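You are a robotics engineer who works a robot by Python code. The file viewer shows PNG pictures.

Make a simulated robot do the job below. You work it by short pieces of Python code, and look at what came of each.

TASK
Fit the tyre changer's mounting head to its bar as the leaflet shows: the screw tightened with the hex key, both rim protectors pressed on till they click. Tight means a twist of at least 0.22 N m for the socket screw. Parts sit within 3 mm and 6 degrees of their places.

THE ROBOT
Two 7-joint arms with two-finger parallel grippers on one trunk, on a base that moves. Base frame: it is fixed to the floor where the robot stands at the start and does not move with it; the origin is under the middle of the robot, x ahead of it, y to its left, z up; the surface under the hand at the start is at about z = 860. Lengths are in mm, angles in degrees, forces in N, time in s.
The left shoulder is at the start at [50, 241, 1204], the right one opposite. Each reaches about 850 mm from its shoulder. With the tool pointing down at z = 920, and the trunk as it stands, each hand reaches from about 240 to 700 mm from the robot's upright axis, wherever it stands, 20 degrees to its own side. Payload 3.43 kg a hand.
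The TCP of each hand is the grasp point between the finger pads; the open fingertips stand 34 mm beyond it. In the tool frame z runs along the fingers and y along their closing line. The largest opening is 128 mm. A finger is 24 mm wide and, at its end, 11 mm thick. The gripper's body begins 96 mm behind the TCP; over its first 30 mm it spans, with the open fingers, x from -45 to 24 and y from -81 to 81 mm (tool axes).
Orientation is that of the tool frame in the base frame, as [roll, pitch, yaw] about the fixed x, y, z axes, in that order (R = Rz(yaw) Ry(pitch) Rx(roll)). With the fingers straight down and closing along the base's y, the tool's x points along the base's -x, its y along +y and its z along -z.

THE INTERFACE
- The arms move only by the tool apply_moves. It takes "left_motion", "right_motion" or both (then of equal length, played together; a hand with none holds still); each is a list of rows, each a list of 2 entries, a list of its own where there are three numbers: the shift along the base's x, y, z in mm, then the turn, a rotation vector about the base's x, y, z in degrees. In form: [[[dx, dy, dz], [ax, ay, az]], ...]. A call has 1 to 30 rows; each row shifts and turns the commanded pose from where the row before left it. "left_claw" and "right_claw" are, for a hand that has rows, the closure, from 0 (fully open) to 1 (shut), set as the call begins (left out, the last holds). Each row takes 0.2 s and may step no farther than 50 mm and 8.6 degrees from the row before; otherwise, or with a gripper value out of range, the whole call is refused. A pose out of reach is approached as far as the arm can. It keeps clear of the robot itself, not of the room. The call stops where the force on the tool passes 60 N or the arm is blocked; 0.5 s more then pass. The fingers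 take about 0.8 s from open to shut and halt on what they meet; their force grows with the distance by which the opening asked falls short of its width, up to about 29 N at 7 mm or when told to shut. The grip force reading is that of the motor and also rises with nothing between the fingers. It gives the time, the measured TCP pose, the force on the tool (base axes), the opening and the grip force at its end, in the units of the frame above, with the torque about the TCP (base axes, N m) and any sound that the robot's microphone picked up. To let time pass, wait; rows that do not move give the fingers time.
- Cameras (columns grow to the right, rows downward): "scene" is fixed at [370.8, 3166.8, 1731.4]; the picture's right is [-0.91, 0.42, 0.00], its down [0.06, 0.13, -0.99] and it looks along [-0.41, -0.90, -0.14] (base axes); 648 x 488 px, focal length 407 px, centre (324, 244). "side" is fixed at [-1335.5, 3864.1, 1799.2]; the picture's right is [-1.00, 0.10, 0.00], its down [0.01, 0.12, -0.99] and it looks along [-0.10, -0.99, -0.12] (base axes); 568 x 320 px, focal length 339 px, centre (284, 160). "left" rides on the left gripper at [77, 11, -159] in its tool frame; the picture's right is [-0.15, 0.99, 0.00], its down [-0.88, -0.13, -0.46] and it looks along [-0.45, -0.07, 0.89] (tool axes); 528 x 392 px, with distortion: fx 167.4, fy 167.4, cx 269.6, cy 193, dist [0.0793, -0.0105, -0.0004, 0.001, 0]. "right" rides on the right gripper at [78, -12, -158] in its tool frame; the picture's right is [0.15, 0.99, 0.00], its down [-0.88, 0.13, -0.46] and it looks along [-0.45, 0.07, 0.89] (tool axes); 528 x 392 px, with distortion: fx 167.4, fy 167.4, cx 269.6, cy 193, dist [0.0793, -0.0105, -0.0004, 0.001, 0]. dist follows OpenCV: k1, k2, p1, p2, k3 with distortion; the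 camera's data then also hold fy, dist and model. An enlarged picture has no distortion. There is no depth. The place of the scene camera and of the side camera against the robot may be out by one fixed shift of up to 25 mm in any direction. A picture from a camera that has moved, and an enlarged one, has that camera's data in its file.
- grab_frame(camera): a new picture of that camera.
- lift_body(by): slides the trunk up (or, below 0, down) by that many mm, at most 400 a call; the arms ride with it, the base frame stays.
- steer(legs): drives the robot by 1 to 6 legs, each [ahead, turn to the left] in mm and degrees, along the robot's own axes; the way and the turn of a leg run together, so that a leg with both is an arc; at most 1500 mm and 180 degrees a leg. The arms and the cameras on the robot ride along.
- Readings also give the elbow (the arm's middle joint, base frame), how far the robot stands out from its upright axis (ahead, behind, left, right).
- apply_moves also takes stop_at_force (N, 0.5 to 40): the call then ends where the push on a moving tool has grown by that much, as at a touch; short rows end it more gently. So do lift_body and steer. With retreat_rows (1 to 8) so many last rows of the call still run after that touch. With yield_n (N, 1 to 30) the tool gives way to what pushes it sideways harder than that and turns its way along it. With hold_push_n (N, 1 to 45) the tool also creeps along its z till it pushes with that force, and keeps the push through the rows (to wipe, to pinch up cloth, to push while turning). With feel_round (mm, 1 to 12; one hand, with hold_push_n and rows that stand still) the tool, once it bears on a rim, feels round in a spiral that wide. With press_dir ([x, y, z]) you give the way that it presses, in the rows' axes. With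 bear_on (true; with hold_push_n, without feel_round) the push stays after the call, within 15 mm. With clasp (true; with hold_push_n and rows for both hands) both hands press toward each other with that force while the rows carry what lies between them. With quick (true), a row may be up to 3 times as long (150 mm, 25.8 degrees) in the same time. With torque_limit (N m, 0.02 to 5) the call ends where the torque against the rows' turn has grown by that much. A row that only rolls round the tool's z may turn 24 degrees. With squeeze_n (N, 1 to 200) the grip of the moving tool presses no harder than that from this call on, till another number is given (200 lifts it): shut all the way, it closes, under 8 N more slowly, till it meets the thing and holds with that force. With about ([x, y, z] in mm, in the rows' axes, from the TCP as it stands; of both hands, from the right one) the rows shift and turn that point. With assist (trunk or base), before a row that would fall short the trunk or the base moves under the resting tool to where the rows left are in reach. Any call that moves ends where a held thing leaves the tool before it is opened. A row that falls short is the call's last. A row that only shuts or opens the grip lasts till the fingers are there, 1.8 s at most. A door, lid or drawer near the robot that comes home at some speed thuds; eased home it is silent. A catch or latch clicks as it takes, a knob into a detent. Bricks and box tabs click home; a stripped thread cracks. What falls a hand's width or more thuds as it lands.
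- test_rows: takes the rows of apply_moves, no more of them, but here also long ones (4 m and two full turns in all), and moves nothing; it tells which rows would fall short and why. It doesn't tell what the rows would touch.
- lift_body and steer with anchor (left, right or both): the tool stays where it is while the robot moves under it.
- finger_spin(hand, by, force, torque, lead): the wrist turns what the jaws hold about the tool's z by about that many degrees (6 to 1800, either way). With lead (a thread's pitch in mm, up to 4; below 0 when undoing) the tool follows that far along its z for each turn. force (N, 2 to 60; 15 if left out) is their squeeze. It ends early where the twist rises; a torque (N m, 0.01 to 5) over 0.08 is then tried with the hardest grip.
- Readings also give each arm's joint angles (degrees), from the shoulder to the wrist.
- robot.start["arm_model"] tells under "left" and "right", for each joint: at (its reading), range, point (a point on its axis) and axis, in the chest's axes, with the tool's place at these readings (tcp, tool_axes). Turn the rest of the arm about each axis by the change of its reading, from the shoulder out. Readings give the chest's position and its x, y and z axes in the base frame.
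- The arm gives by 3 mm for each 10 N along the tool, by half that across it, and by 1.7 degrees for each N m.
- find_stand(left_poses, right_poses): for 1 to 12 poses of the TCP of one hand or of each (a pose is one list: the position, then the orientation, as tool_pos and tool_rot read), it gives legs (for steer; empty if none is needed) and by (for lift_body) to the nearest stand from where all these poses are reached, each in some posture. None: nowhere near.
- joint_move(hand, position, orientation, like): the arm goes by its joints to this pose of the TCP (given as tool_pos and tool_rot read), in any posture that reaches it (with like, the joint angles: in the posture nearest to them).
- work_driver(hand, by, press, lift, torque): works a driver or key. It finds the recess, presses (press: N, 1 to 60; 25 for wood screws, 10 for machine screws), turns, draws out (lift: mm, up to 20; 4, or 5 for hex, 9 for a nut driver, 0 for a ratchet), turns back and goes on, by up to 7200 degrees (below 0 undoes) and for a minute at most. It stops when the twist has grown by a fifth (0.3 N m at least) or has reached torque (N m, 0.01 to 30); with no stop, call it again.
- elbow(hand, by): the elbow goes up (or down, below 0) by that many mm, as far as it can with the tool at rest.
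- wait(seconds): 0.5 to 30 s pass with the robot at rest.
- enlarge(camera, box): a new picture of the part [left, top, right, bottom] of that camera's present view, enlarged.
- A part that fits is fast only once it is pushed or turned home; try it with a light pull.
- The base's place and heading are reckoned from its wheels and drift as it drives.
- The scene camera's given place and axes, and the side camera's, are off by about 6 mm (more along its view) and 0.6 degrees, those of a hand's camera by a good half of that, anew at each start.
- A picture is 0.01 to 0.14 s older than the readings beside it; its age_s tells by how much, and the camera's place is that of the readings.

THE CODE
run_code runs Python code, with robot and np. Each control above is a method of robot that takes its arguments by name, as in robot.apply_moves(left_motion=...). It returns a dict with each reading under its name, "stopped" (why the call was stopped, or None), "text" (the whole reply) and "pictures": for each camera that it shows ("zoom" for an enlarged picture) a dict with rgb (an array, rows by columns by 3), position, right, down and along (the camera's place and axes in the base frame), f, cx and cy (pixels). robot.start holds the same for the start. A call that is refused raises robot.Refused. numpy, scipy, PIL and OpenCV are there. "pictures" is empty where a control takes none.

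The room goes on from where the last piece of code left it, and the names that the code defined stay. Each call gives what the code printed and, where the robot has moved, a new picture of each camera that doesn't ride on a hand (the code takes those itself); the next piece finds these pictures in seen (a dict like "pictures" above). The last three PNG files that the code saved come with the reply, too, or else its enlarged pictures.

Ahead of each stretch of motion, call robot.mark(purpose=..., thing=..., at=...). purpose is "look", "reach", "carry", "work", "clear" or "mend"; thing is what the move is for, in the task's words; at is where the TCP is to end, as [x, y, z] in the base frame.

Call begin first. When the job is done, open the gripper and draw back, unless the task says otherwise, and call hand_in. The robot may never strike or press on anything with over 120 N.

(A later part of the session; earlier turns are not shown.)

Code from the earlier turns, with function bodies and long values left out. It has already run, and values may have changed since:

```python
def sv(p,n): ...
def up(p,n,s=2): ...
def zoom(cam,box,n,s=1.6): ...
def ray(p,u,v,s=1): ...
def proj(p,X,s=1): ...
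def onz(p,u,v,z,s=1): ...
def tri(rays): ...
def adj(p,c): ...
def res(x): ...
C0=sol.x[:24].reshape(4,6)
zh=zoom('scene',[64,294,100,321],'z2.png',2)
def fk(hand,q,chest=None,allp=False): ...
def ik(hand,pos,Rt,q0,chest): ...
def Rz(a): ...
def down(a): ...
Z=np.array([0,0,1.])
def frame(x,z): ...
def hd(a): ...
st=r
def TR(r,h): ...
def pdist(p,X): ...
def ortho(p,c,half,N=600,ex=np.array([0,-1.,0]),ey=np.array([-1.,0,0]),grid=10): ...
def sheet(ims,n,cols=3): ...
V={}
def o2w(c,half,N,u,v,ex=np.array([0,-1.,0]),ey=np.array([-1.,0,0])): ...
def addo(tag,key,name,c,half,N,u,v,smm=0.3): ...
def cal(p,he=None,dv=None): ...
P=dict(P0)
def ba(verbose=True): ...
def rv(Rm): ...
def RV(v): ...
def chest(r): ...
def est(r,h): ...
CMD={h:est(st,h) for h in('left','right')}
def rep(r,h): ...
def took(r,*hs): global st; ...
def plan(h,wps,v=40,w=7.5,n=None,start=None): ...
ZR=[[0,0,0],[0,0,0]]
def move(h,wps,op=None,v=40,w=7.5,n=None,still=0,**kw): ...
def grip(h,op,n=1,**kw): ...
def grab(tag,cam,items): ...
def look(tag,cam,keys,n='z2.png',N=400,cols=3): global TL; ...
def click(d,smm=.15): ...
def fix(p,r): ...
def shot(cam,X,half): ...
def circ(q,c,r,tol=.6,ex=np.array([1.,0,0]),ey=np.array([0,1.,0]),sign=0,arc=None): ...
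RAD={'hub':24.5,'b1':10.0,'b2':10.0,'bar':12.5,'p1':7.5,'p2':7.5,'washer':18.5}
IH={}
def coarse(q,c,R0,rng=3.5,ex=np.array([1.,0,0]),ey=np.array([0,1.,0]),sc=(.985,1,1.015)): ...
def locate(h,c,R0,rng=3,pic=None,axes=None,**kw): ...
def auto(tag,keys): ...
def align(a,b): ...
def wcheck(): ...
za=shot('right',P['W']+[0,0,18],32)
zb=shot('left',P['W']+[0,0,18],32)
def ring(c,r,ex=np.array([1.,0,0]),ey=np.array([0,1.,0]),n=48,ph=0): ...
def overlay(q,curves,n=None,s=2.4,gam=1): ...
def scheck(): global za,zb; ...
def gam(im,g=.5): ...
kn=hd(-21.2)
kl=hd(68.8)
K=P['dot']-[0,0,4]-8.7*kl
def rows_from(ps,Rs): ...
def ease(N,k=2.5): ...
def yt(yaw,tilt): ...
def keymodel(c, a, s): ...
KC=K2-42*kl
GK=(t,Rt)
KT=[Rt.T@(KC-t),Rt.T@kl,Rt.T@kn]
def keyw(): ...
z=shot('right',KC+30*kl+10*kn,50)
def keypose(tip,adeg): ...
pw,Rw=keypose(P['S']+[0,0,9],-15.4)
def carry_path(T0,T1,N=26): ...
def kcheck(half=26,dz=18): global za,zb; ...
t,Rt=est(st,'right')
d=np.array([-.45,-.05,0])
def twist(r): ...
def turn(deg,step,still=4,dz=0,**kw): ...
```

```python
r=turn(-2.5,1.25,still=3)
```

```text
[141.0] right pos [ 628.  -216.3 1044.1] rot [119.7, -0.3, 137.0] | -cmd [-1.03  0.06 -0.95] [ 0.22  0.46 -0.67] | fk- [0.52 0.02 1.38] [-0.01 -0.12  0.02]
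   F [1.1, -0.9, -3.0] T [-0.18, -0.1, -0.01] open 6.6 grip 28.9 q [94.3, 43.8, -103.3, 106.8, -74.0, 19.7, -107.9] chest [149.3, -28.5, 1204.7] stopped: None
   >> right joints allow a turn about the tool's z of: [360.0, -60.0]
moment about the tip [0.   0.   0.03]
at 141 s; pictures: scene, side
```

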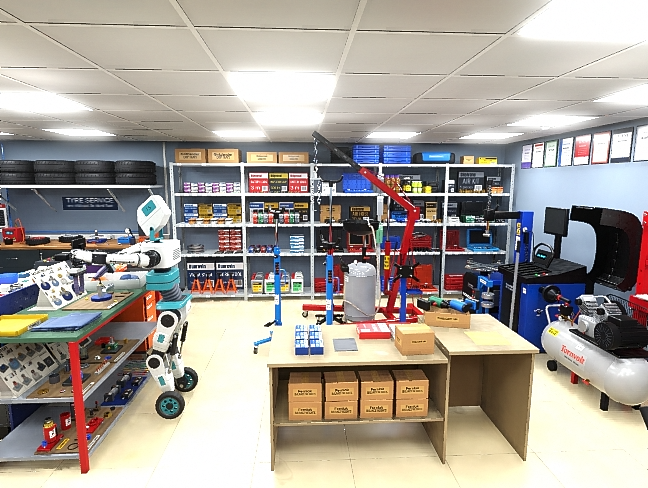

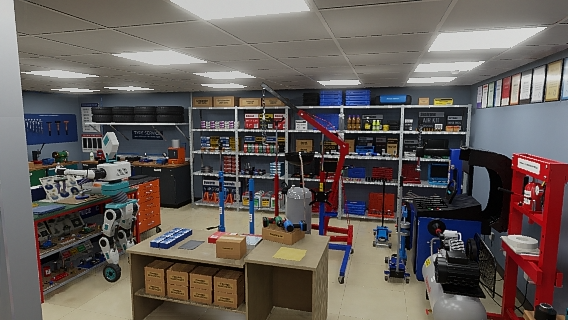

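```python
robot.mark(purpose='carry',thing='hex key',at=GK[0].tolist())
t,Rt=est(st,'right');ab=Rt@(KT[0]+39.2*KT[2])
rows=[[[.1,-.1,.5],[0,0,.7]],[[0,0,1.5],[0,0,.3]]]+[[[0,0,3],[0,0,0]]]*4
r=robot.apply_moves(right_motion=rows,about=ab.tolist(),stop_at_force=7);CMD['right']=(t+[0,0,14],Rt);took(r,'right')
kcheck(32,16)
zl_=shot('left',P['S'],10);SL=locate('left',P['S'],4.73,pic=zl_);zr_=shot('right',P['S'],10);SR=locate('right',P['S'],4.73,pic=zr_);print(SL,SR)
sheet([gam(ortho(cal(zl_),SL[0],9,600,grid=0)),gam(ortho(cal(zr_),SR[0],9,600,grid=0))],'z3.png')
```

```text
[142.6] right pos [ 630.2 -214.6 1058.1] rot [119.6, -0.2, 138.4] | -cmd [ 1.94  1.69 -0.69] [ 0.01 -0.08  1.39] | fk- [-0.72 -1.07  0.68] [ 0.04  0.12 -0.16]
   F [0.1, -0.4, -0.1] T [-0.02, 0.0, 0.01] open 6.6 grip 28.2 q [93.8, 43.9, -100.2, 105.9, -70.6, 23.0, -111.2] chest [149.0, -28.2, 1204.7] stopped: None
   >> right joints allow a turn about the tool's z of: [360.0, -60.0]
tip [ 614.6  -170.21 1005.68] s [ 0.  0. -1.] a -41.75870067734865
(array([ 613.22, -172.7 ,  997.4 ]), array([ 613.34, -172.06,  997.86]), 4.742, 0.027, 111) (array([ 614.7 , -171.24,  997.4 ]), array([ 614.56, -171.34,  997.53]), 4.735, 0.017, 120)
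at 143 s; pictures: scene, side, z1.png, z2.png, z3.png
```

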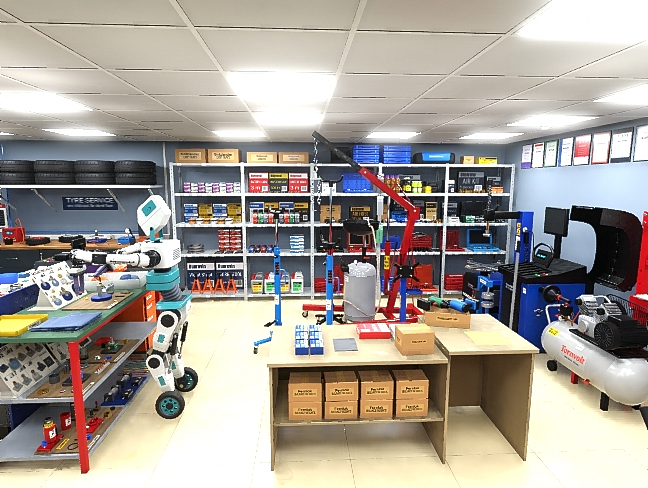

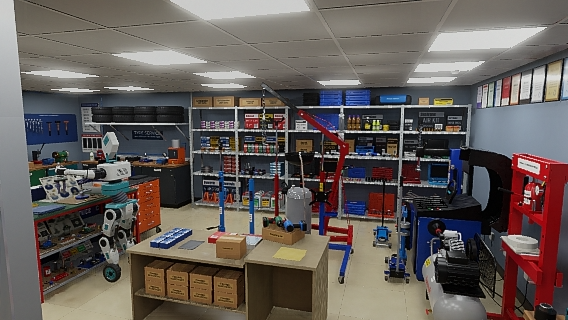

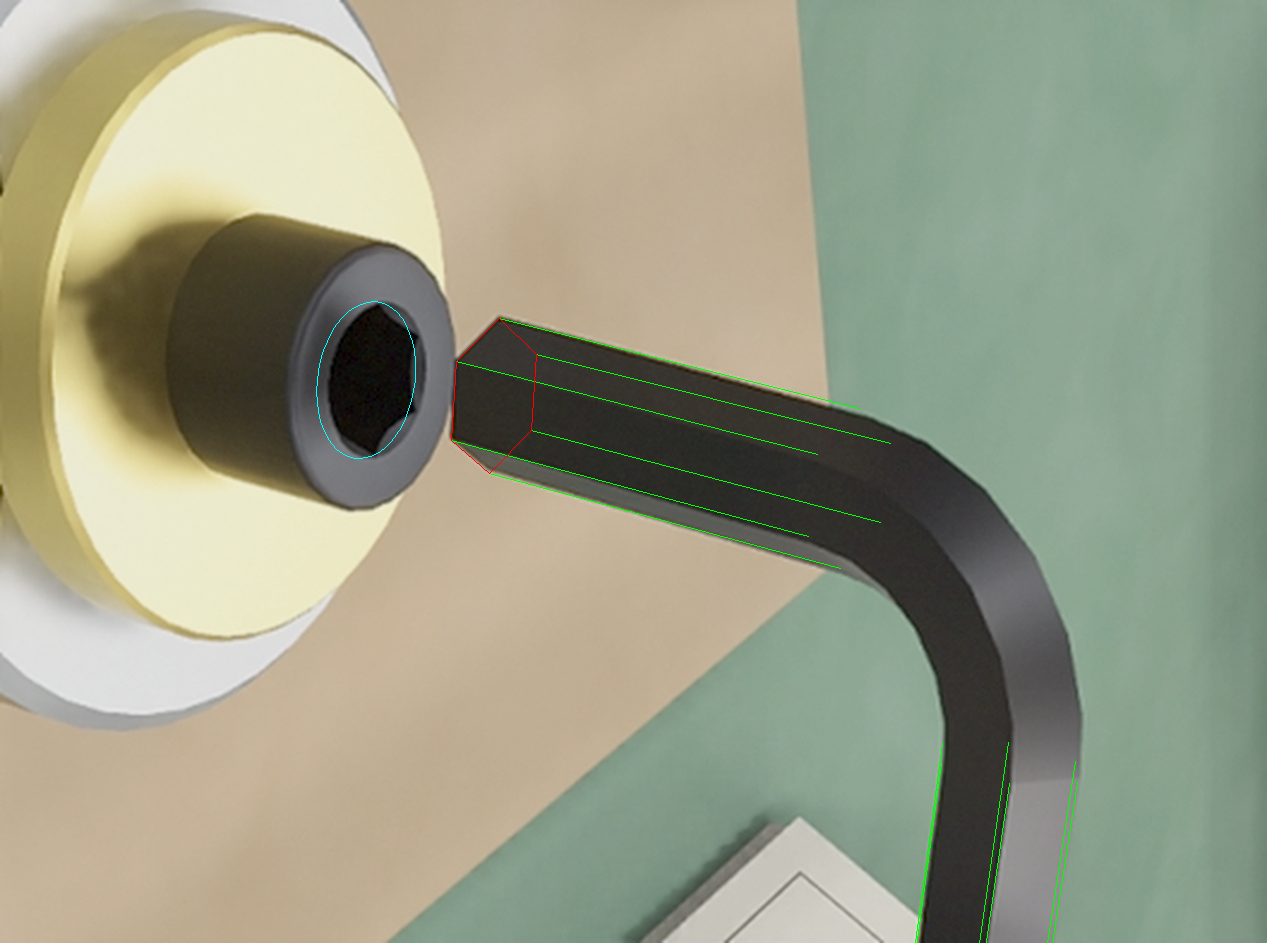

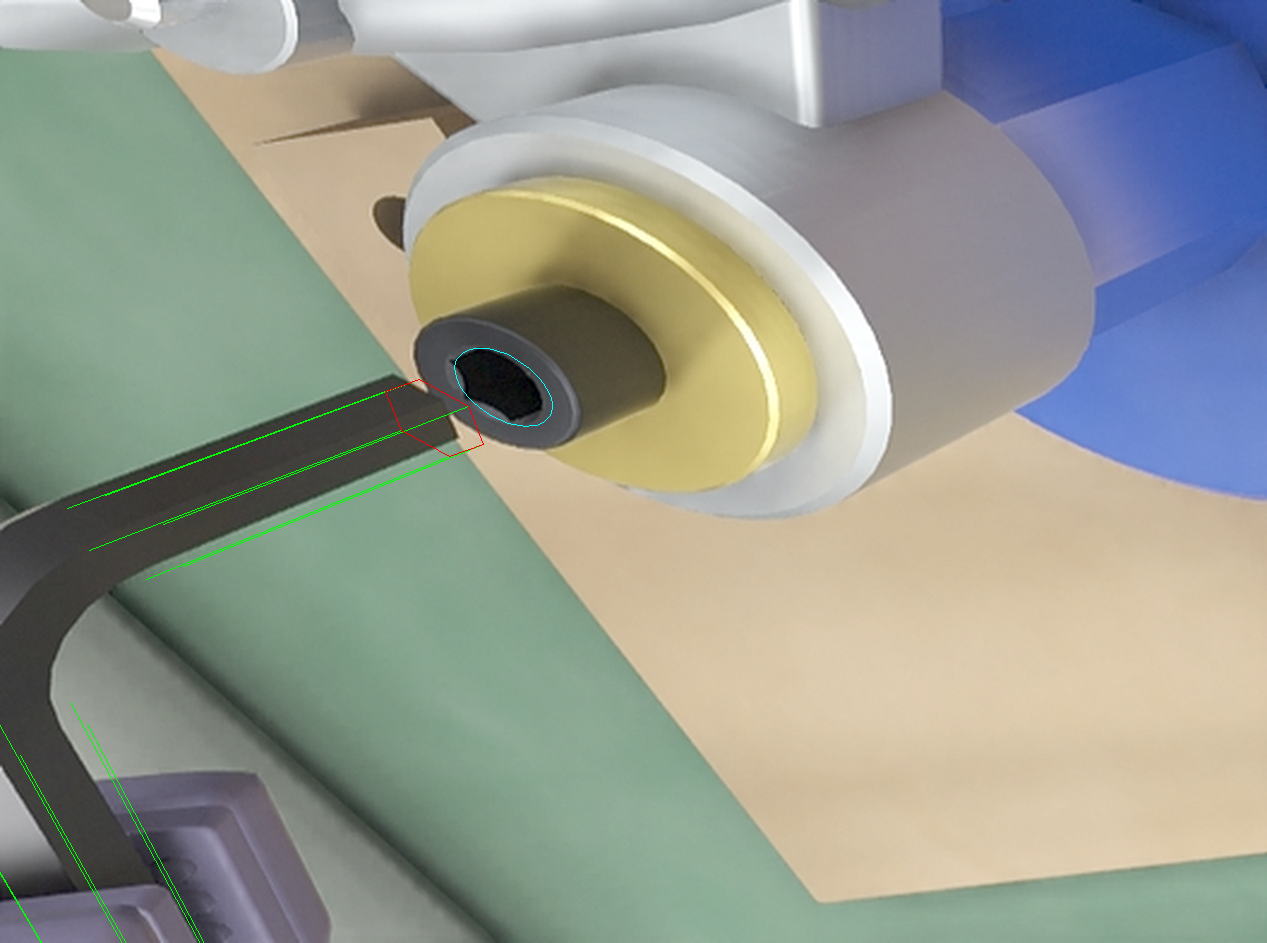

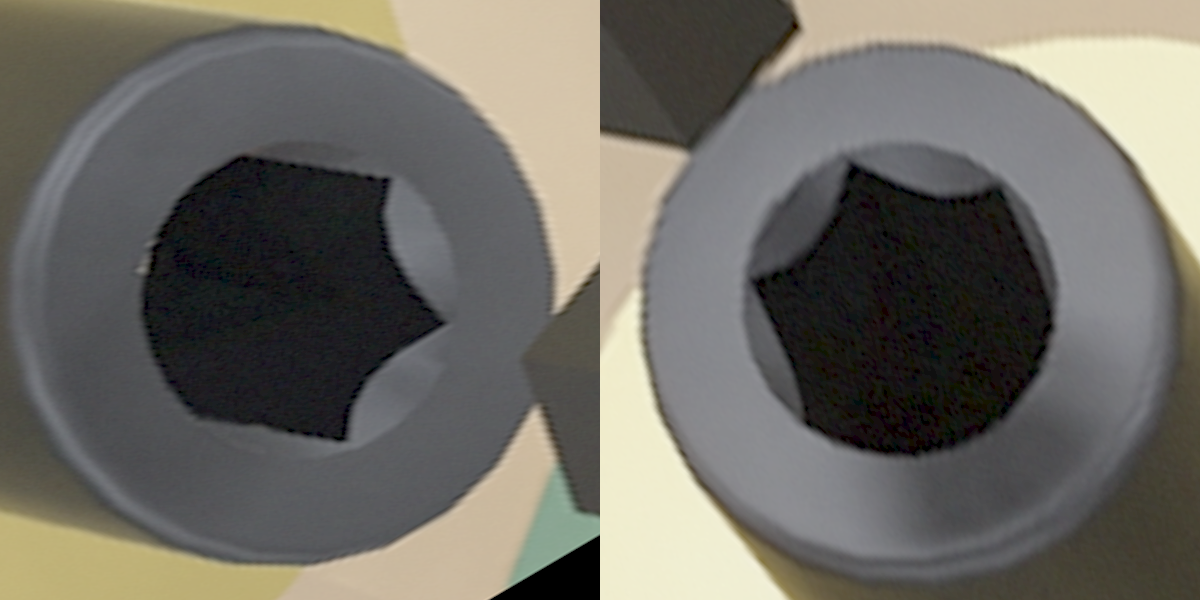

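```python
T1=est(st,'right');ps,Rs=carry_path((GK[0]+[0,0,5],GK[1]),T1,24);rowsB=rows_from(ps[::-1],Rs[::-1])
print(max(np.linalg.norm(r[1]) for r in rowsB));tx=robot.test_rows(right_motion=rowsB+[[[0,0,-6],[0,0,0]]])['text'];print(tx)
assert tx.startswith('every row')
r=robot.apply_moves(right_motion=rowsB);CMD['right']=(GK[0]+[0,0,5],GK[1]);took(r,'right')
assert r['stopped'] is None
CMD['right']=est(st,'right')
r=move('right',[(GK[0]+[0,0,-.3],GK[1])],v=2,stop_at_force=3)
z=shot('right',KC+30*kl+10*kn,50);overlay(cal(z),keymodel(KC,kl,kn),'z1.png',gam=.7)
up(shot('scene',K+[0,0,10],70),'z2.png')
```

```text
10.178303426296813
every row is in reach
Traceback (most recent call last):
  File "code49", line 4, in <module>
    r=robot.apply_moves(right_motion=rowsB);CMD['right']=(GK[0]+[0,0,5],GK[1]);took(r,'right')
Refused: row 9 steps farther than a row can; nothing moved
at 143 s; pictures: scene, side
```

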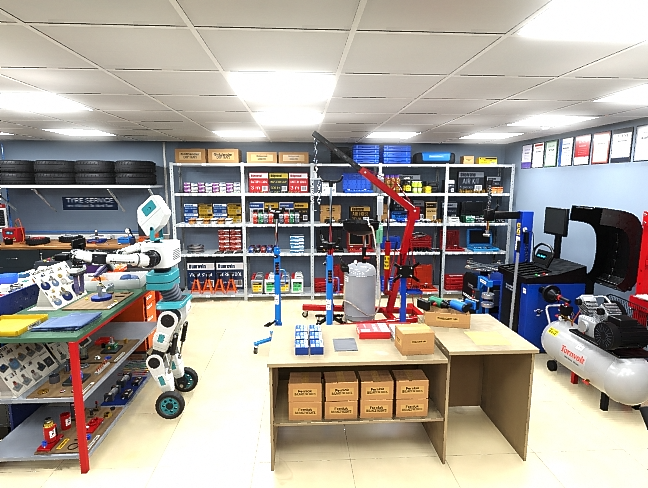

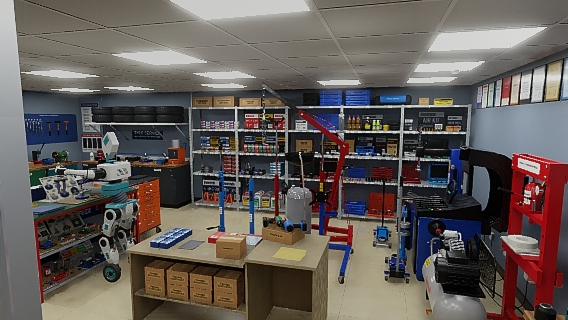

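```python
ps,Rs=carry_path((GK[0]+[0,0,5],GK[1]),T1,29);rowsB=rows_from(ps[::-1],Rs[::-1])
print(max(np.linalg.norm(r[1]) for r in rowsB))
r=robot.apply_moves(right_motion=rowsB);CMD['right']=(GK[0]+[0,0,5],GK[1]);took(r,'right')
assert r['stopped'] is None and np.linalg.norm(est(st,'right')[0]-CMD['right'][0])<4
CMD['right']=est(st,'right')
r=move('right',[(GK[0]+[0,0,-.3],GK[1])],v=2,stop_at_force=3)
z=shot('right',KC+30*kl+10*kn,50);overlay(cal(z),keymodel(KC,kl,kn),'z1.png',gam=.7)
up(shot('scene',K+[0,0,10],70),'z2.png')
```

```text
8.321126929879334
[148.6] right pos [ 442.2 -222.9  916.3] rot [-150.4, -0.3, -111.7] | -cmd [-0.25  0.2   0.42] [-0.16  0.21 -0.23] | fk- [0.72 0.65 0.42] [-0.04 -0.1   0.03]
   F [0.0, -0.1, -0.5] T [0.02, 0.08, 0.02] open 6.6 grip 28.5 q [105.2, 14.1, -122.2, 137.3, -126.3, 78.3, -138.9] chest [149.1, -28.3, 1204.8] stopped: None
   >> right joints allow a turn about the tool's z of: [350.0, -60.0]
[149.9] right pos [ 440.4 -223.2  911.9] rot [-149.9, -0.3, -111.1] | -cmd [-2.05 -0.1   1.32] [-0.34 -0.26  0.37] | fk- [ 0.3  -0.73  0.92] [-0.01  0.02 -0.14]
   F [-0.7, 1.2, 0.1] T [0.07, 0.01, 0.0] open 6.6 grip 29.4 q [104.7, 14.1, -123.2, 137.8, -128.0, 78.5, -138.3] chest [148.9, -28.3, 1204.7] stopped: stopped in row 4 (right hand): the force on the tool changed by as much as was asked; the commanded pose now lies on the row's line, as far along as the tool got
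   >> right joints allow a turn about the tool's z of: [350.0, -60.0]
   >> stopped in row 4 (right hand): the force on the tool changed by as much as was asked; the commanded pose now lies on the row's line, as far along as the tool got
at 150 s; pictures: scene, side, z1.png, z2.png
```

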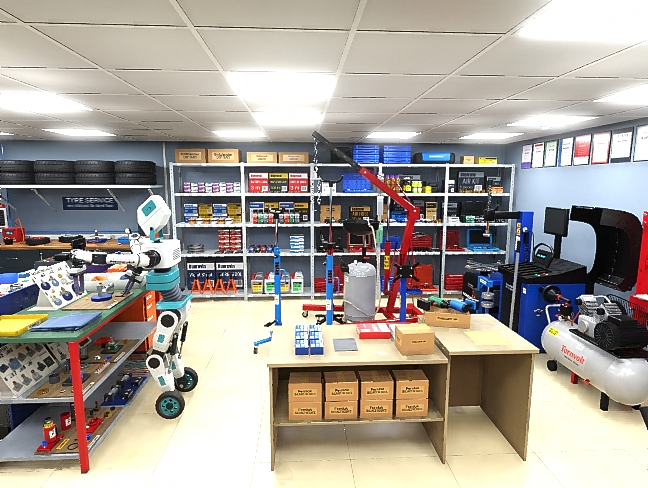

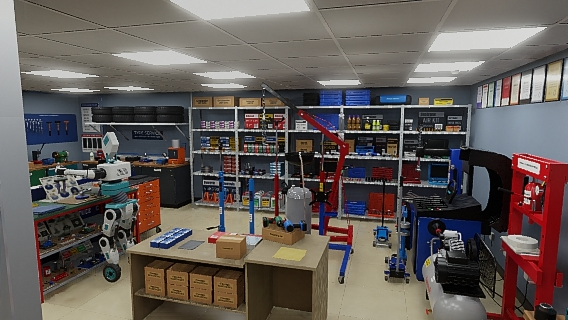

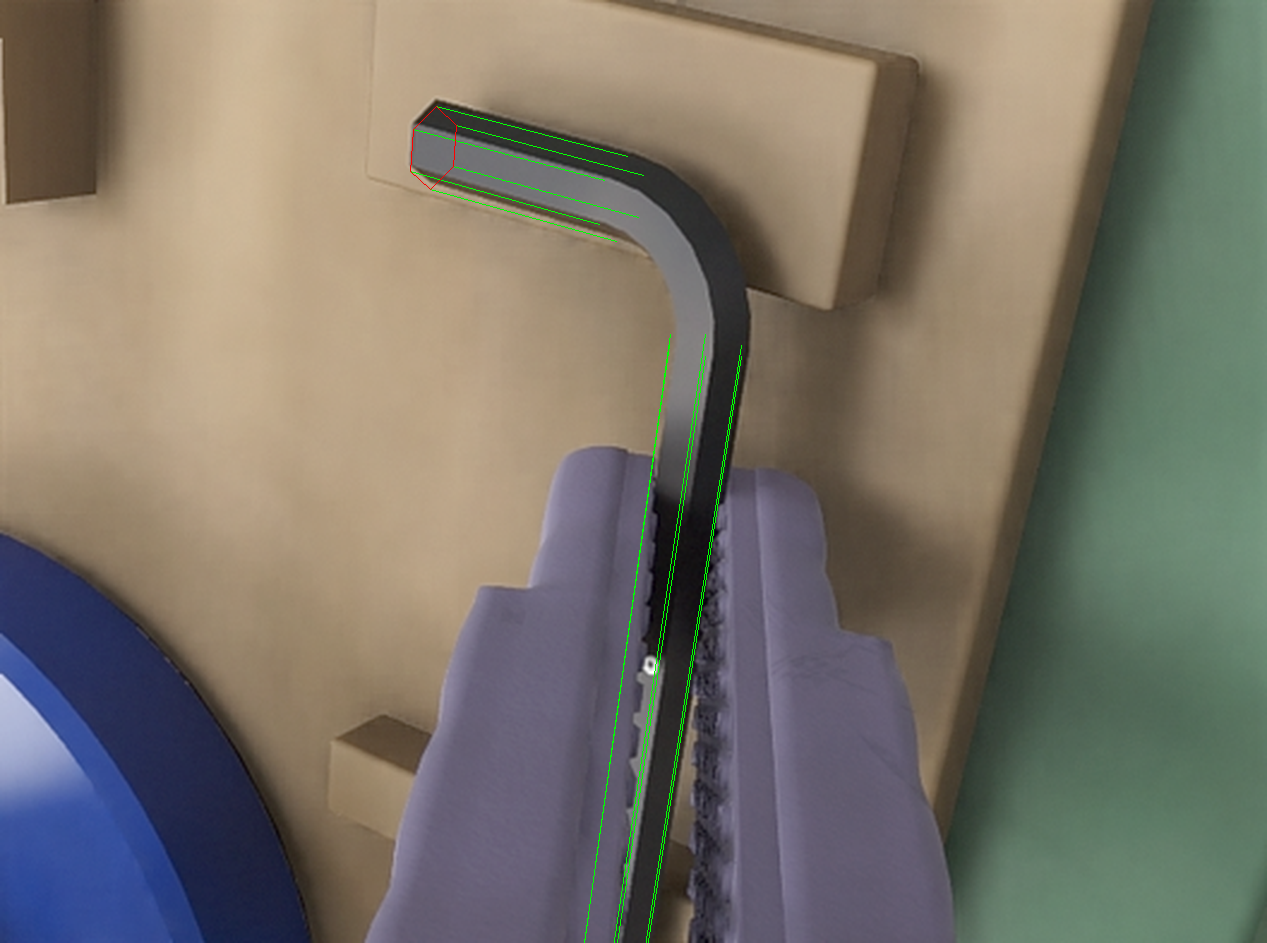

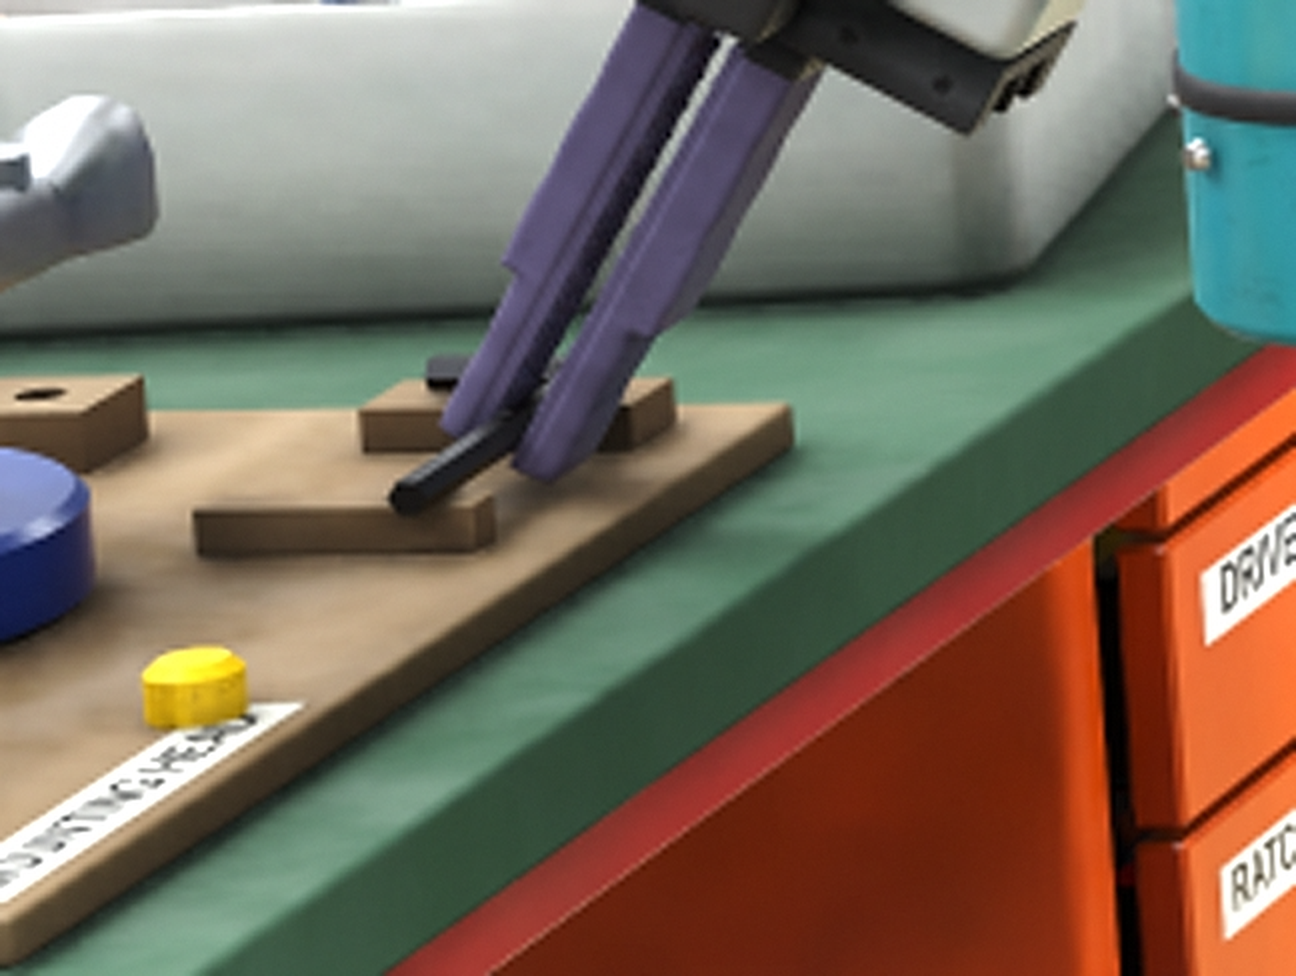

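```python
parkR=P['bar']-240*kl-40*kn;parkR[2]=1040
robot.mark(purpose='clear',thing='hex key',at=parkR.tolist())
r=grip('right',16)
CMD['right']=est(st,'right');CMD['left']=est(st,'left');t,Rt=CMD['right']
rr,eR=plan('right',[(t-25*Rt[:,2],None),(t+[5,-25,105],yt(45,15)),(parkR,down(-21))],v=25,w=7,n=22)
p1=P['p1'];rl,eL=plan('left',[([p1[0]+70,p1[1]+50,1020],None),([p1[0]+4,p1[1]+6,975],down(-21)),([p1[0],p1[1],925],down(-21))],v=25,n=len(rr))
print(len(rr),len(rl));tx=robot.test_rows(right_motion=rr,left_motion=rl)['text'];print(tx);assert tx.startswith('every row')
robot.mark(purpose='reach',thing='rim protector',at=[p1[0],p1[1],908])
r=robot.apply_moves(right_motion=rr,left_motion=rl,left_claw=1-40/128);CMD['right']=eR;CMD['left']=eL;took(r,'right','left')
o=locate('left',P['p1'],7.5);print(o,est(st,'left')[0])
up(robot.grab_frame(camera='left')['pictures']['left'],'z1.png');up(robot.grab_frame(camera='right')['pictures']['right'],'z2.png')
```

```text
[150.7] right pos [ 441.  -224.8  911.9] rot [-149.9, -0.3, -111.1] | -cmd [-1.45 -1.7   1.32] [-0.34 -0.26  0.37] | fk- [0.52 0.77 1.51] [ 0.03 -0.11 -0.06]
   F [-0.9, 0.2, -0.9] T [0.02, 0.04, 0.02] open 15.8 grip 0.1 q [104.8, 14.2, -123.2, 137.8, -128.1, 78.4, -138.4] chest [149.1, -28.3, 1204.8] stopped: None
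   >> right joints allow a turn about the tool's z of: [350.0, -60.0]
22 22
every row is in reach
[155.5] right pos [ 490.9 -381.4 1040.4] rot [179.6, 0.0, 158.8] | -cmd [1.51 0.43 0.4 ] [ 0.37 -0.14 -0.2 ] | fk- [-0.17 -0.96  1.1 ] [-0.04  0.13  0.11]
   F [-0.5, 0.6, 0.4] T [-0.01, 0.01, 0.01] open 15.8 grip 0.0 q [115.6, 43.9, -109.7, 104.2, -72.4, 84.2, -124.3] chest [149.0, -29.2, 1202.6] stopped: None
   >> left joints allow a turn about the tool's z of: [250.0, -80.0]
   >> right joints allow a turn about the tool's z of: [310.0, -50.0]
[155.5] left pos [517.3 -49.7 925.3] rot [-179.9, 0.1, 159.0] | -cmd [-0.49  0.25  0.3 ] [-0.13 -0.06 -0.  ] | fk- [-0.09 -0.06  1.03] [0.09 0.01 0.05]
   F [0.1, 0.7, -0.6] T [-0.01, -0.01, 0.01] open 40.0 grip 0.0 q [96.9, 35.7, -106.0, 122.8, 88.2, -76.9, 87.2] chest [149.0, -29.2, 1202.6] stopped: None
   >> left joints allow a turn about the tool's z of: [250.0, -80.0]
   >> right joints allow a turn about the tool's z of: [310.0, -50.0]
(array([518.46, -50.  , 885.56]), array([518.15, -49.82, 886.47]), 7.535, 0.009, 120) [517.25 -49.73 925.82]
at 155 s; pictures: scene, side, z1.png, z2.png
```

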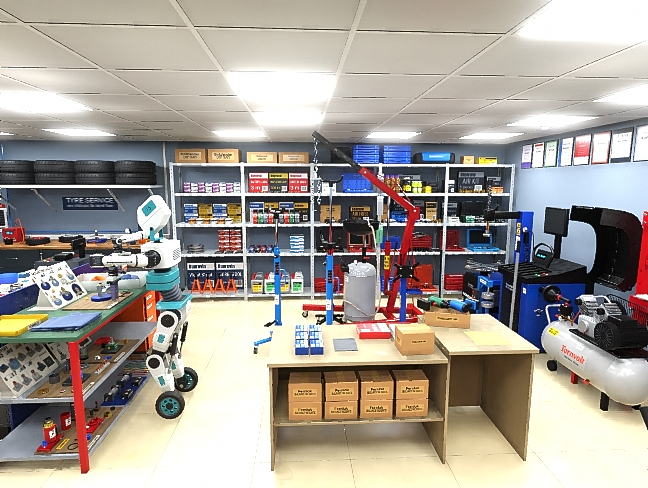

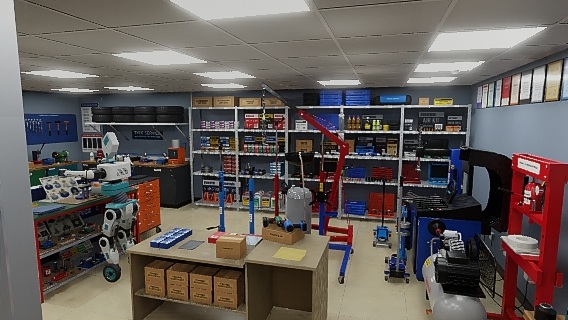

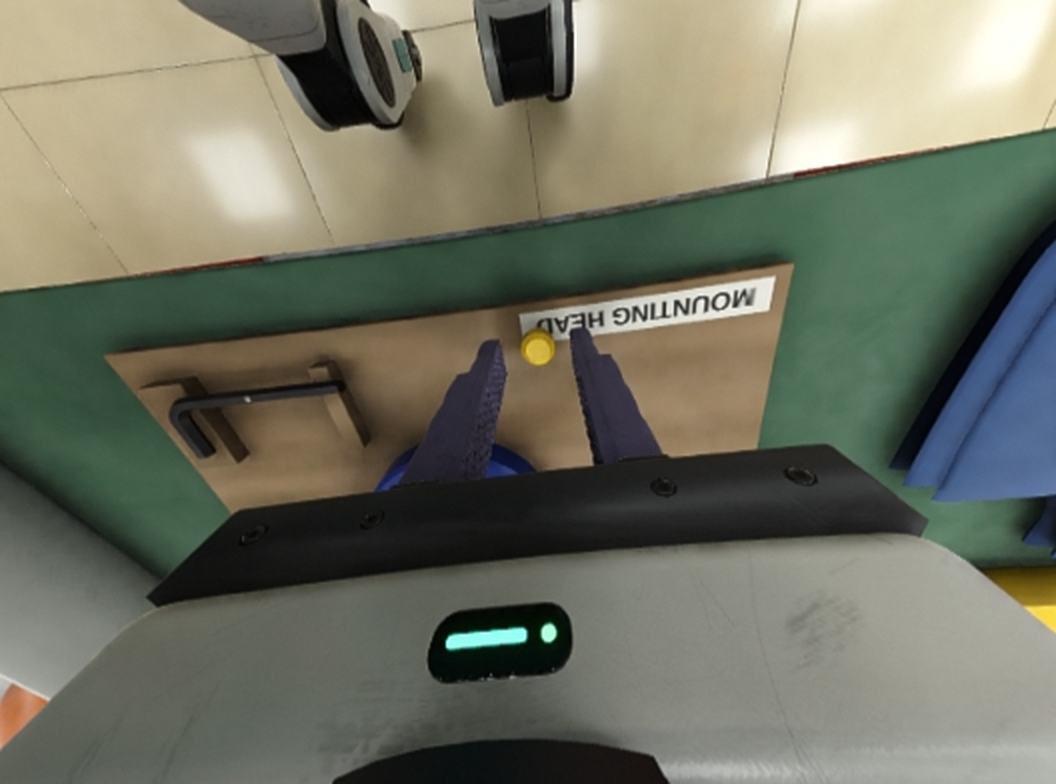

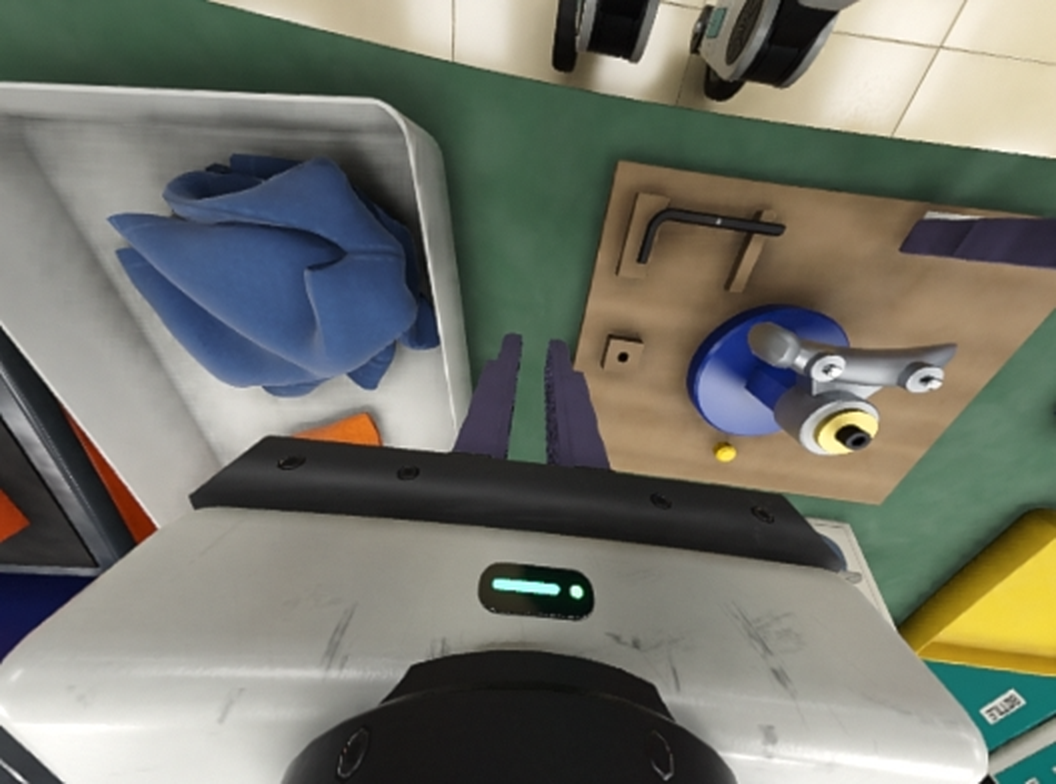

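```python
def pick_prot(k,o,dz=22.5,Rg=None):
    CMD['left']=est(st,'left');c=(o[0]+o[1])/2
    move('left',[(c+[0,0,dz],down(-21) if Rg is None else Rg)],v=8);r=grip('left',0)
    t,Rt=est(st,'left');o=locate('left',c,7.5);IH[k]=Rt.T@((o[0]+o[1])/2-t);print(o,IH[k]);CMD['left']=(t,Rt)
    assert 17<r['left_opening']<23
    return t,Rt
def pcheck(k,B):
    global za,zb
    t,Rt=est(st,'left');o=locate('left',t+Rt@IH[k],7.5);print('cap',o,Rt.T@(o[0]-t),Rt.T@(o[1]-t))
    for kk in('B1','B2','S'):print(kk,P[kk],locate('left',P[kk],RAD[kk],rng=2))
    za=shot('left',P[B]+[0,0,14],28);zb=shot('right',P[B]+[0,0,14],28)
    cv=[(ring(P[B],10),'cyan'),(ring(P[B],4),'cyan'),(ring(o[0],7.5),'red'),(ring(o[0]-[0,0,15],10.5),'red')]
    sheet([overlay(cal(za),cv,s=1.3),overlay(cal(zb),cv,s=1.3),overlay(shot('scene',P[B]+[0,0,10],70),[],s=1.05),overlay(shot('side',P[B]+[0,0,10],70),[],s=1.2)],'z1.png',2)
    return o
P['B1']=np.array([585.8,-120.7,976.2]);P['B2']=np.array([561.4,-183.7,976.2])
t,Rt=pick_prot('p1',o)
tg=P['B1']+[0,0,15+17]-Rt@IH['p1']
robot.mark(purpose='carry',thing='rim protector',at=(tg-[0,0,17]).tolist())
r=move('left',[(t+[0,0,85],None),(np.r_[(t*.6+tg*.4)[:2],1036],None),(tg,None)],v=30)
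o=pcheck('p1','B1')
```

```text
[156.5] left pos [519.4 -48.6 907.5] rot [-179.9, 0.1, 159.0] | -cmd [ 1.1   1.31 -1.01] [-0.13 -0.06 -0.  ] | fk- [-0.17 -0.79  1.29] [0.1  0.06 0.01]
   F [-0.3, -0.8, 0.7] T [-0.04, 0.0, 0.0] open 40.0 grip 0.0 q [94.8, 35.5, -107.3, 121.9, 85.6, -75.6, 87.0] chest [148.9, -29.1, 1202.6] stopped: None
   >> left joints allow a turn about the tool's z of: [260.0, -80.0]
[157.2] left pos [519.4 -48.5 907.5] rot [-179.9, 0.1, 159.0] | -cmd [ 1.1   1.41 -1.01] [-0.13 -0.06 -0.  ] | fk- [-0.19 -0.9   1.23] [0.1  0.06 0.11]
   F [0.0, 0.4, 0.9] T [-0.02, 0.01, -0.01] open 19.9 grip 29.1 q [94.8, 35.5, -107.3, 121.9, 85.6, -75.6, 87.1] chest [148.9, -29.1, 1202.6] stopped: None
   >> left joints allow a turn about the tool's z of: [260.0, -80.0]
(array([518.81, -48.9 , 886.01]), array([518.76, -48.87, 886.16]), 7.506, 0.01, 120) [ 0.53 -0.1  22.03]
[159.5] left pos [ 585.2 -121.1 1029.5] rot [-179.9, 0.1, 159.0] | -cmd [-1.12 -0.34 -0.73] [-0.05 -0.03 -0.06] | fk- [-0.01 -0.53 -0.28] [ 0.11  0.03 -0.02]
   F [0.8, 0.2, 0.1] T [-0.02, -0.03, -0.01] open 19.9 grip 28.7 q [104.2, 25.1, -96.6, 98.7, 102.6, -87.6, 73.2] chest [149.7, -29.3, 1203.6] stopped: None
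   >> left joints allow a turn about the tool's z of: [240.0, -100.0]
cap (array([ 584.66, -121.27, 1007.33]), array([ 584.66, -121.27, 1007.34]), 7.5, 0.009, 118) [ 0.56 -0.08 22.03] [ 0.56 -0.08 22.02]
B1 [ 585.8 -120.7  976.2] (array([ 585.9 , -120.62,  976.2 ]), array([ 586.51, -120.98,  974.24]), 9.907, 0.035, 98)
B2 [ 561.4 -183.7  976.2] (array([ 561.79, -183.78,  976.2 ]), array([ 561.69, -183.54,  976.69]), 10.024, 0.016, 120)
S [ 613.9  -171.95  997.4 ] (array([ 614.88, -172.89,  997.4 ]), array([ 616.16, -174.12,  994.86]), 4.666, 0.06, 91)
at 159 s; pictures: scene, side, z1.png
```

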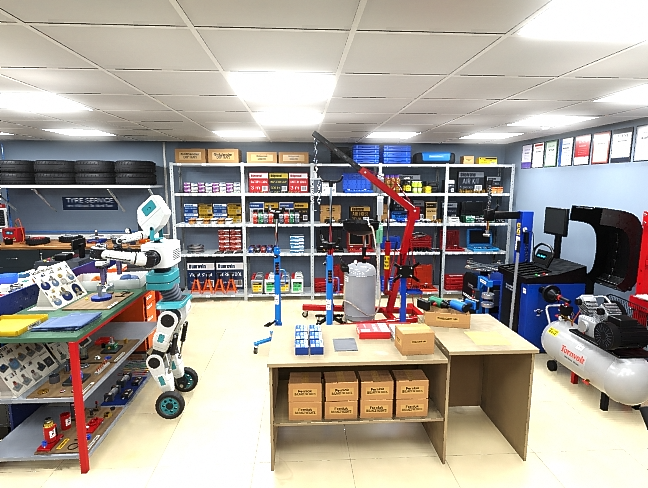

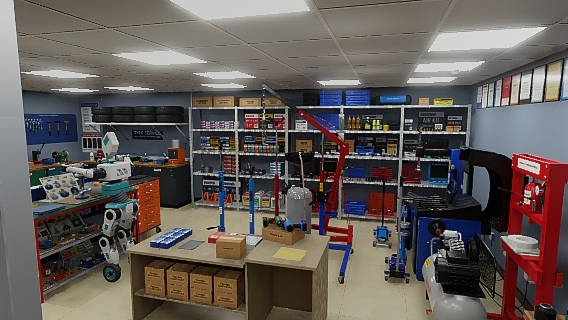

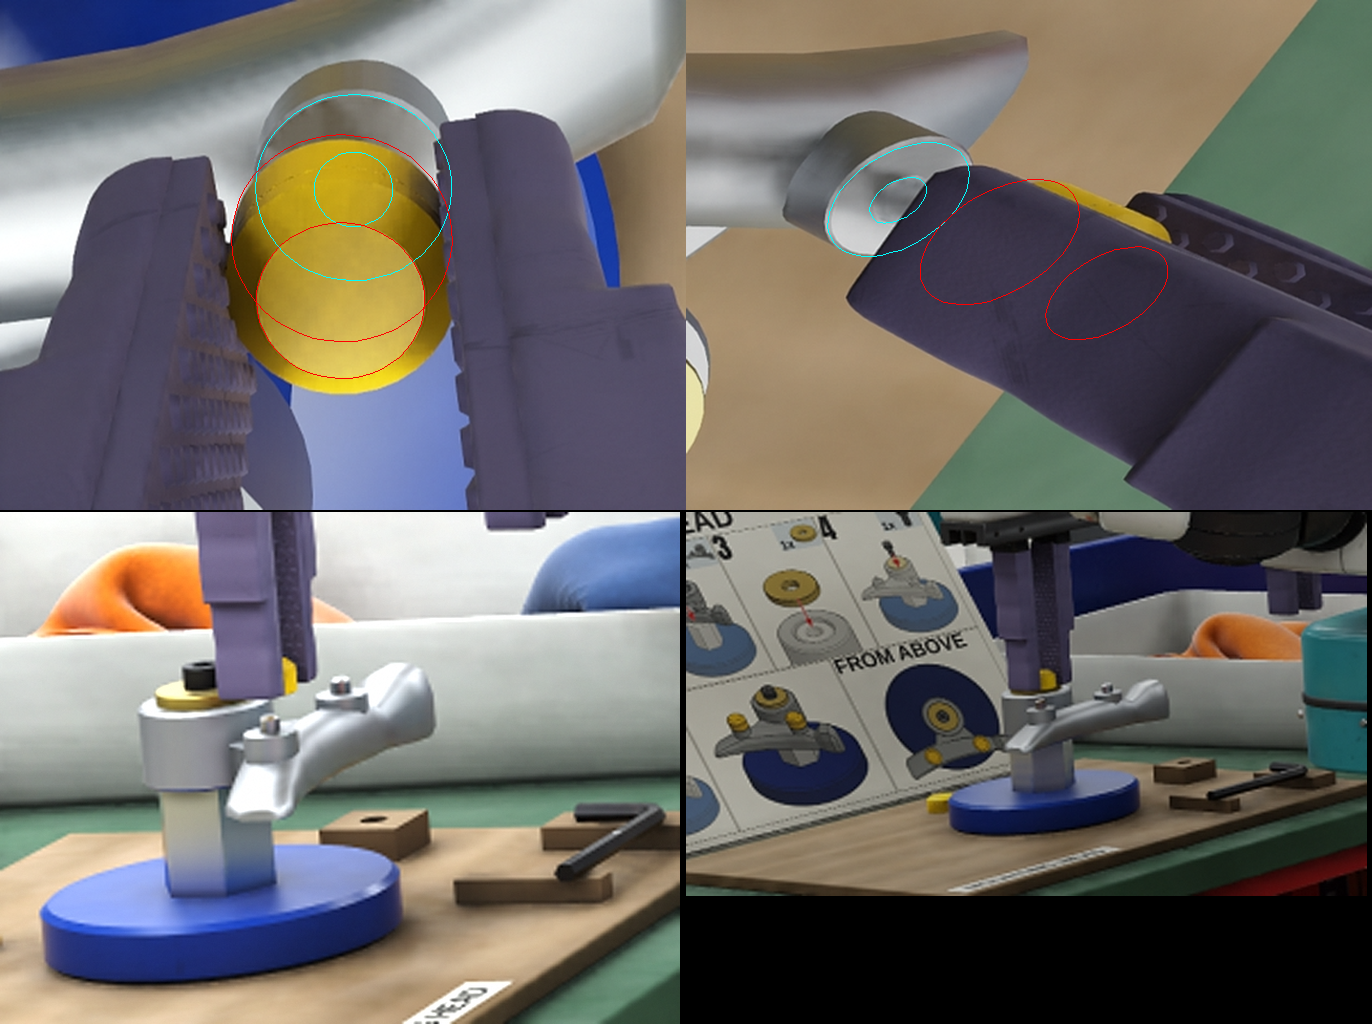

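```python
t,Rt=est(st,'left');CMD['left']=(t,Rt);d=np.array([1.3,.65,0])
r=move('left',[(t+d+[0,0,-6],None),(t+d+[0,0,-18],None)],v=2.5,stop_at_force=6)
o=pcheck('p1','B1')
```

```text
[161.7] left pos [ 586.6 -121.2 1013.4] rot [-179.9, 0.2, 159.0] | -cmd [ 0.1  -0.49  2.04] [-0.09 -0.11  0.01] | fk- [ 0.61 -0.08  0.28] [0.06 0.07 0.  ]
   F [-1.0, 0.7, 5.0] T [0.07, 0.01, -0.02] open 19.9 grip 29.5 q [103.4, 25.2, -98.4, 99.0, 101.5, -85.5, 73.1] chest [149.5, -29.3, 1203.2] stopped: None
   >> left joints allow a turn about the tool's z of: [240.0, -100.0]
   >> heard: snap
cap (array([ 586.42, -121.17,  991.51]), array([ 586.36, -121.14,  991.69]), 7.507, 0.011, 117) [ 0.53 -0.08 22.03] [ 0.6  -0.07 21.85]
B1 [ 585.8 -120.7  976.2] (array([ 586.21, -121.18,  976.2 ]), array([ 585.71, -120.89,  977.68]), 10.078, 0.025, 80)
B2 [ 561.4 -183.7  976.2] (array([ 561.84, -184.37,  976.2 ]), array([ 561.76, -184.18,  976.57]), 10.02, 0.016, 120)
S [ 613.9  -171.95  997.4 ] (array([ 614.13, -170.9 ,  997.4 ]), array([ 612.72, -169.55, 1000.02]), 4.804, 0.059, 95)
at 162 s; pictures: scene, side, z1.png
```

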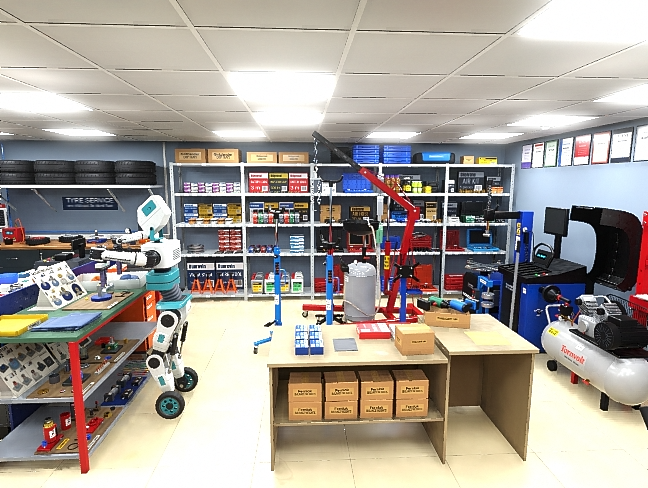

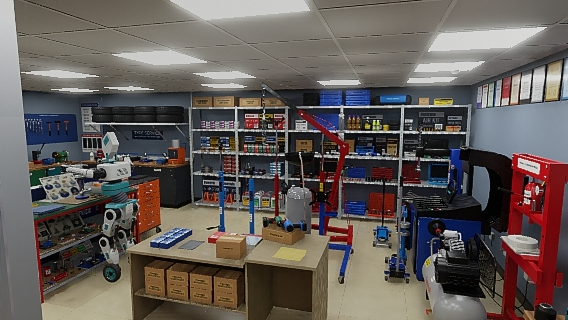

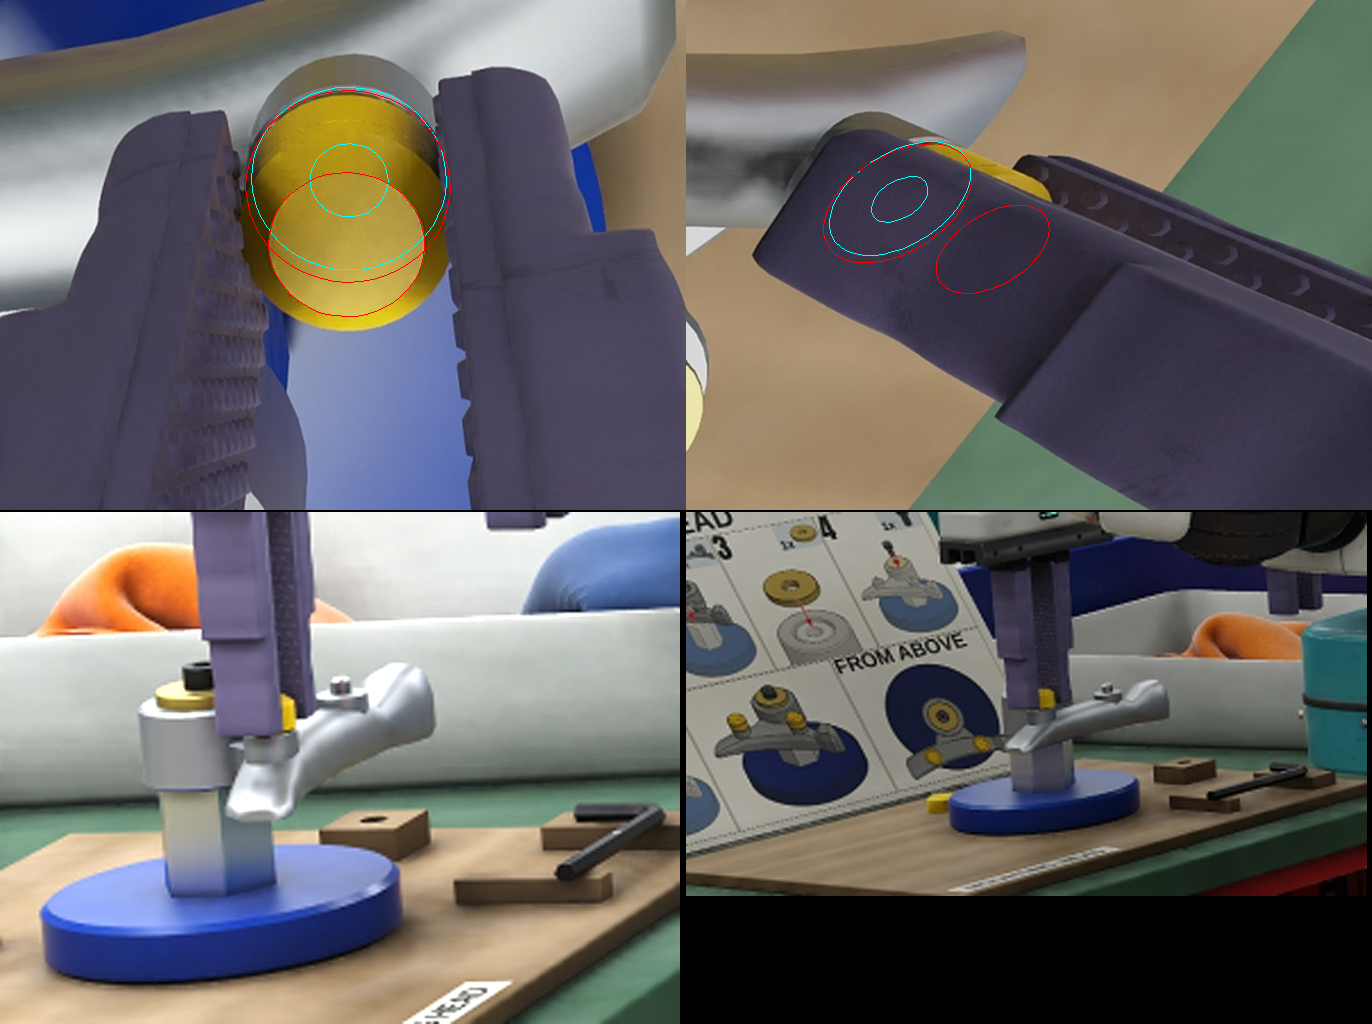

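```python
robot.mark(purpose='work',thing='rim protector',at=est(st,'left')[0].tolist())
r=move('left',[(CMD['left'][0]+[0,0,2.8],None)],v=2,still=3)
t,Rt=est(st,'left');print(locate('left',t+Rt@IH['p1'],7.5),locate('left',P['B2'],10))
c=P['B2']-20*kl
zl_=shot('left',c,45);zr_=shot('right',c,45);zs_=shot('scene',c,70);zd_=shot('side',c,70)
ims=[ortho(cal(z),np.r_[P['B2'][:2],980],55,600,-kl,-kn) for z in(zl_,zr_)]
sheet(ims,'z1.png')
# the same hump, seen earlier from the side as the head lay on the board
ims=[ortho(adj(zh,C0[2]),P['b2']-[3,8,2],50,600,hd(-20.2),-Z),ortho(cal(V['L1','head']),P['b2']+[0,0,4],55,600,hd(-20.2),hd(-110.2))]
sheet(ims,'z2.png')
```

```text
[162.8] left pos [ 587.1 -120.4 1013.5] rot [-179.8, 0.0, 159.0] | -cmd [ 0.6   0.31 -0.66] [-0.11  0.11  0.01] | fk- [-0.06 -0.84 -0.43] [0.1  0.04 0.01]
   F [-2.8, 1.2, -4.5] T [-0.05, 0.01, -0.02] open 19.9 grip 29.3 q [103.3, 25.2, -98.4, 98.9, 101.6, -85.5, 73.0] chest [149.8, -29.4, 1203.2] stopped: None
   >> left joints allow a turn about the tool's z of: [240.0, -100.0]
(array([ 586.5 , -120.77,  991.26]), array([ 586.48, -120.76,  991.31]), 7.502, 0.009, 118) (array([ 562.49, -184.36,  976.2 ]), array([ 562.24, -183.7 ,  977.44]), 10.065, 0.016, 120)
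at 163 s; pictures: scene, side, z1.png, z2.png
```

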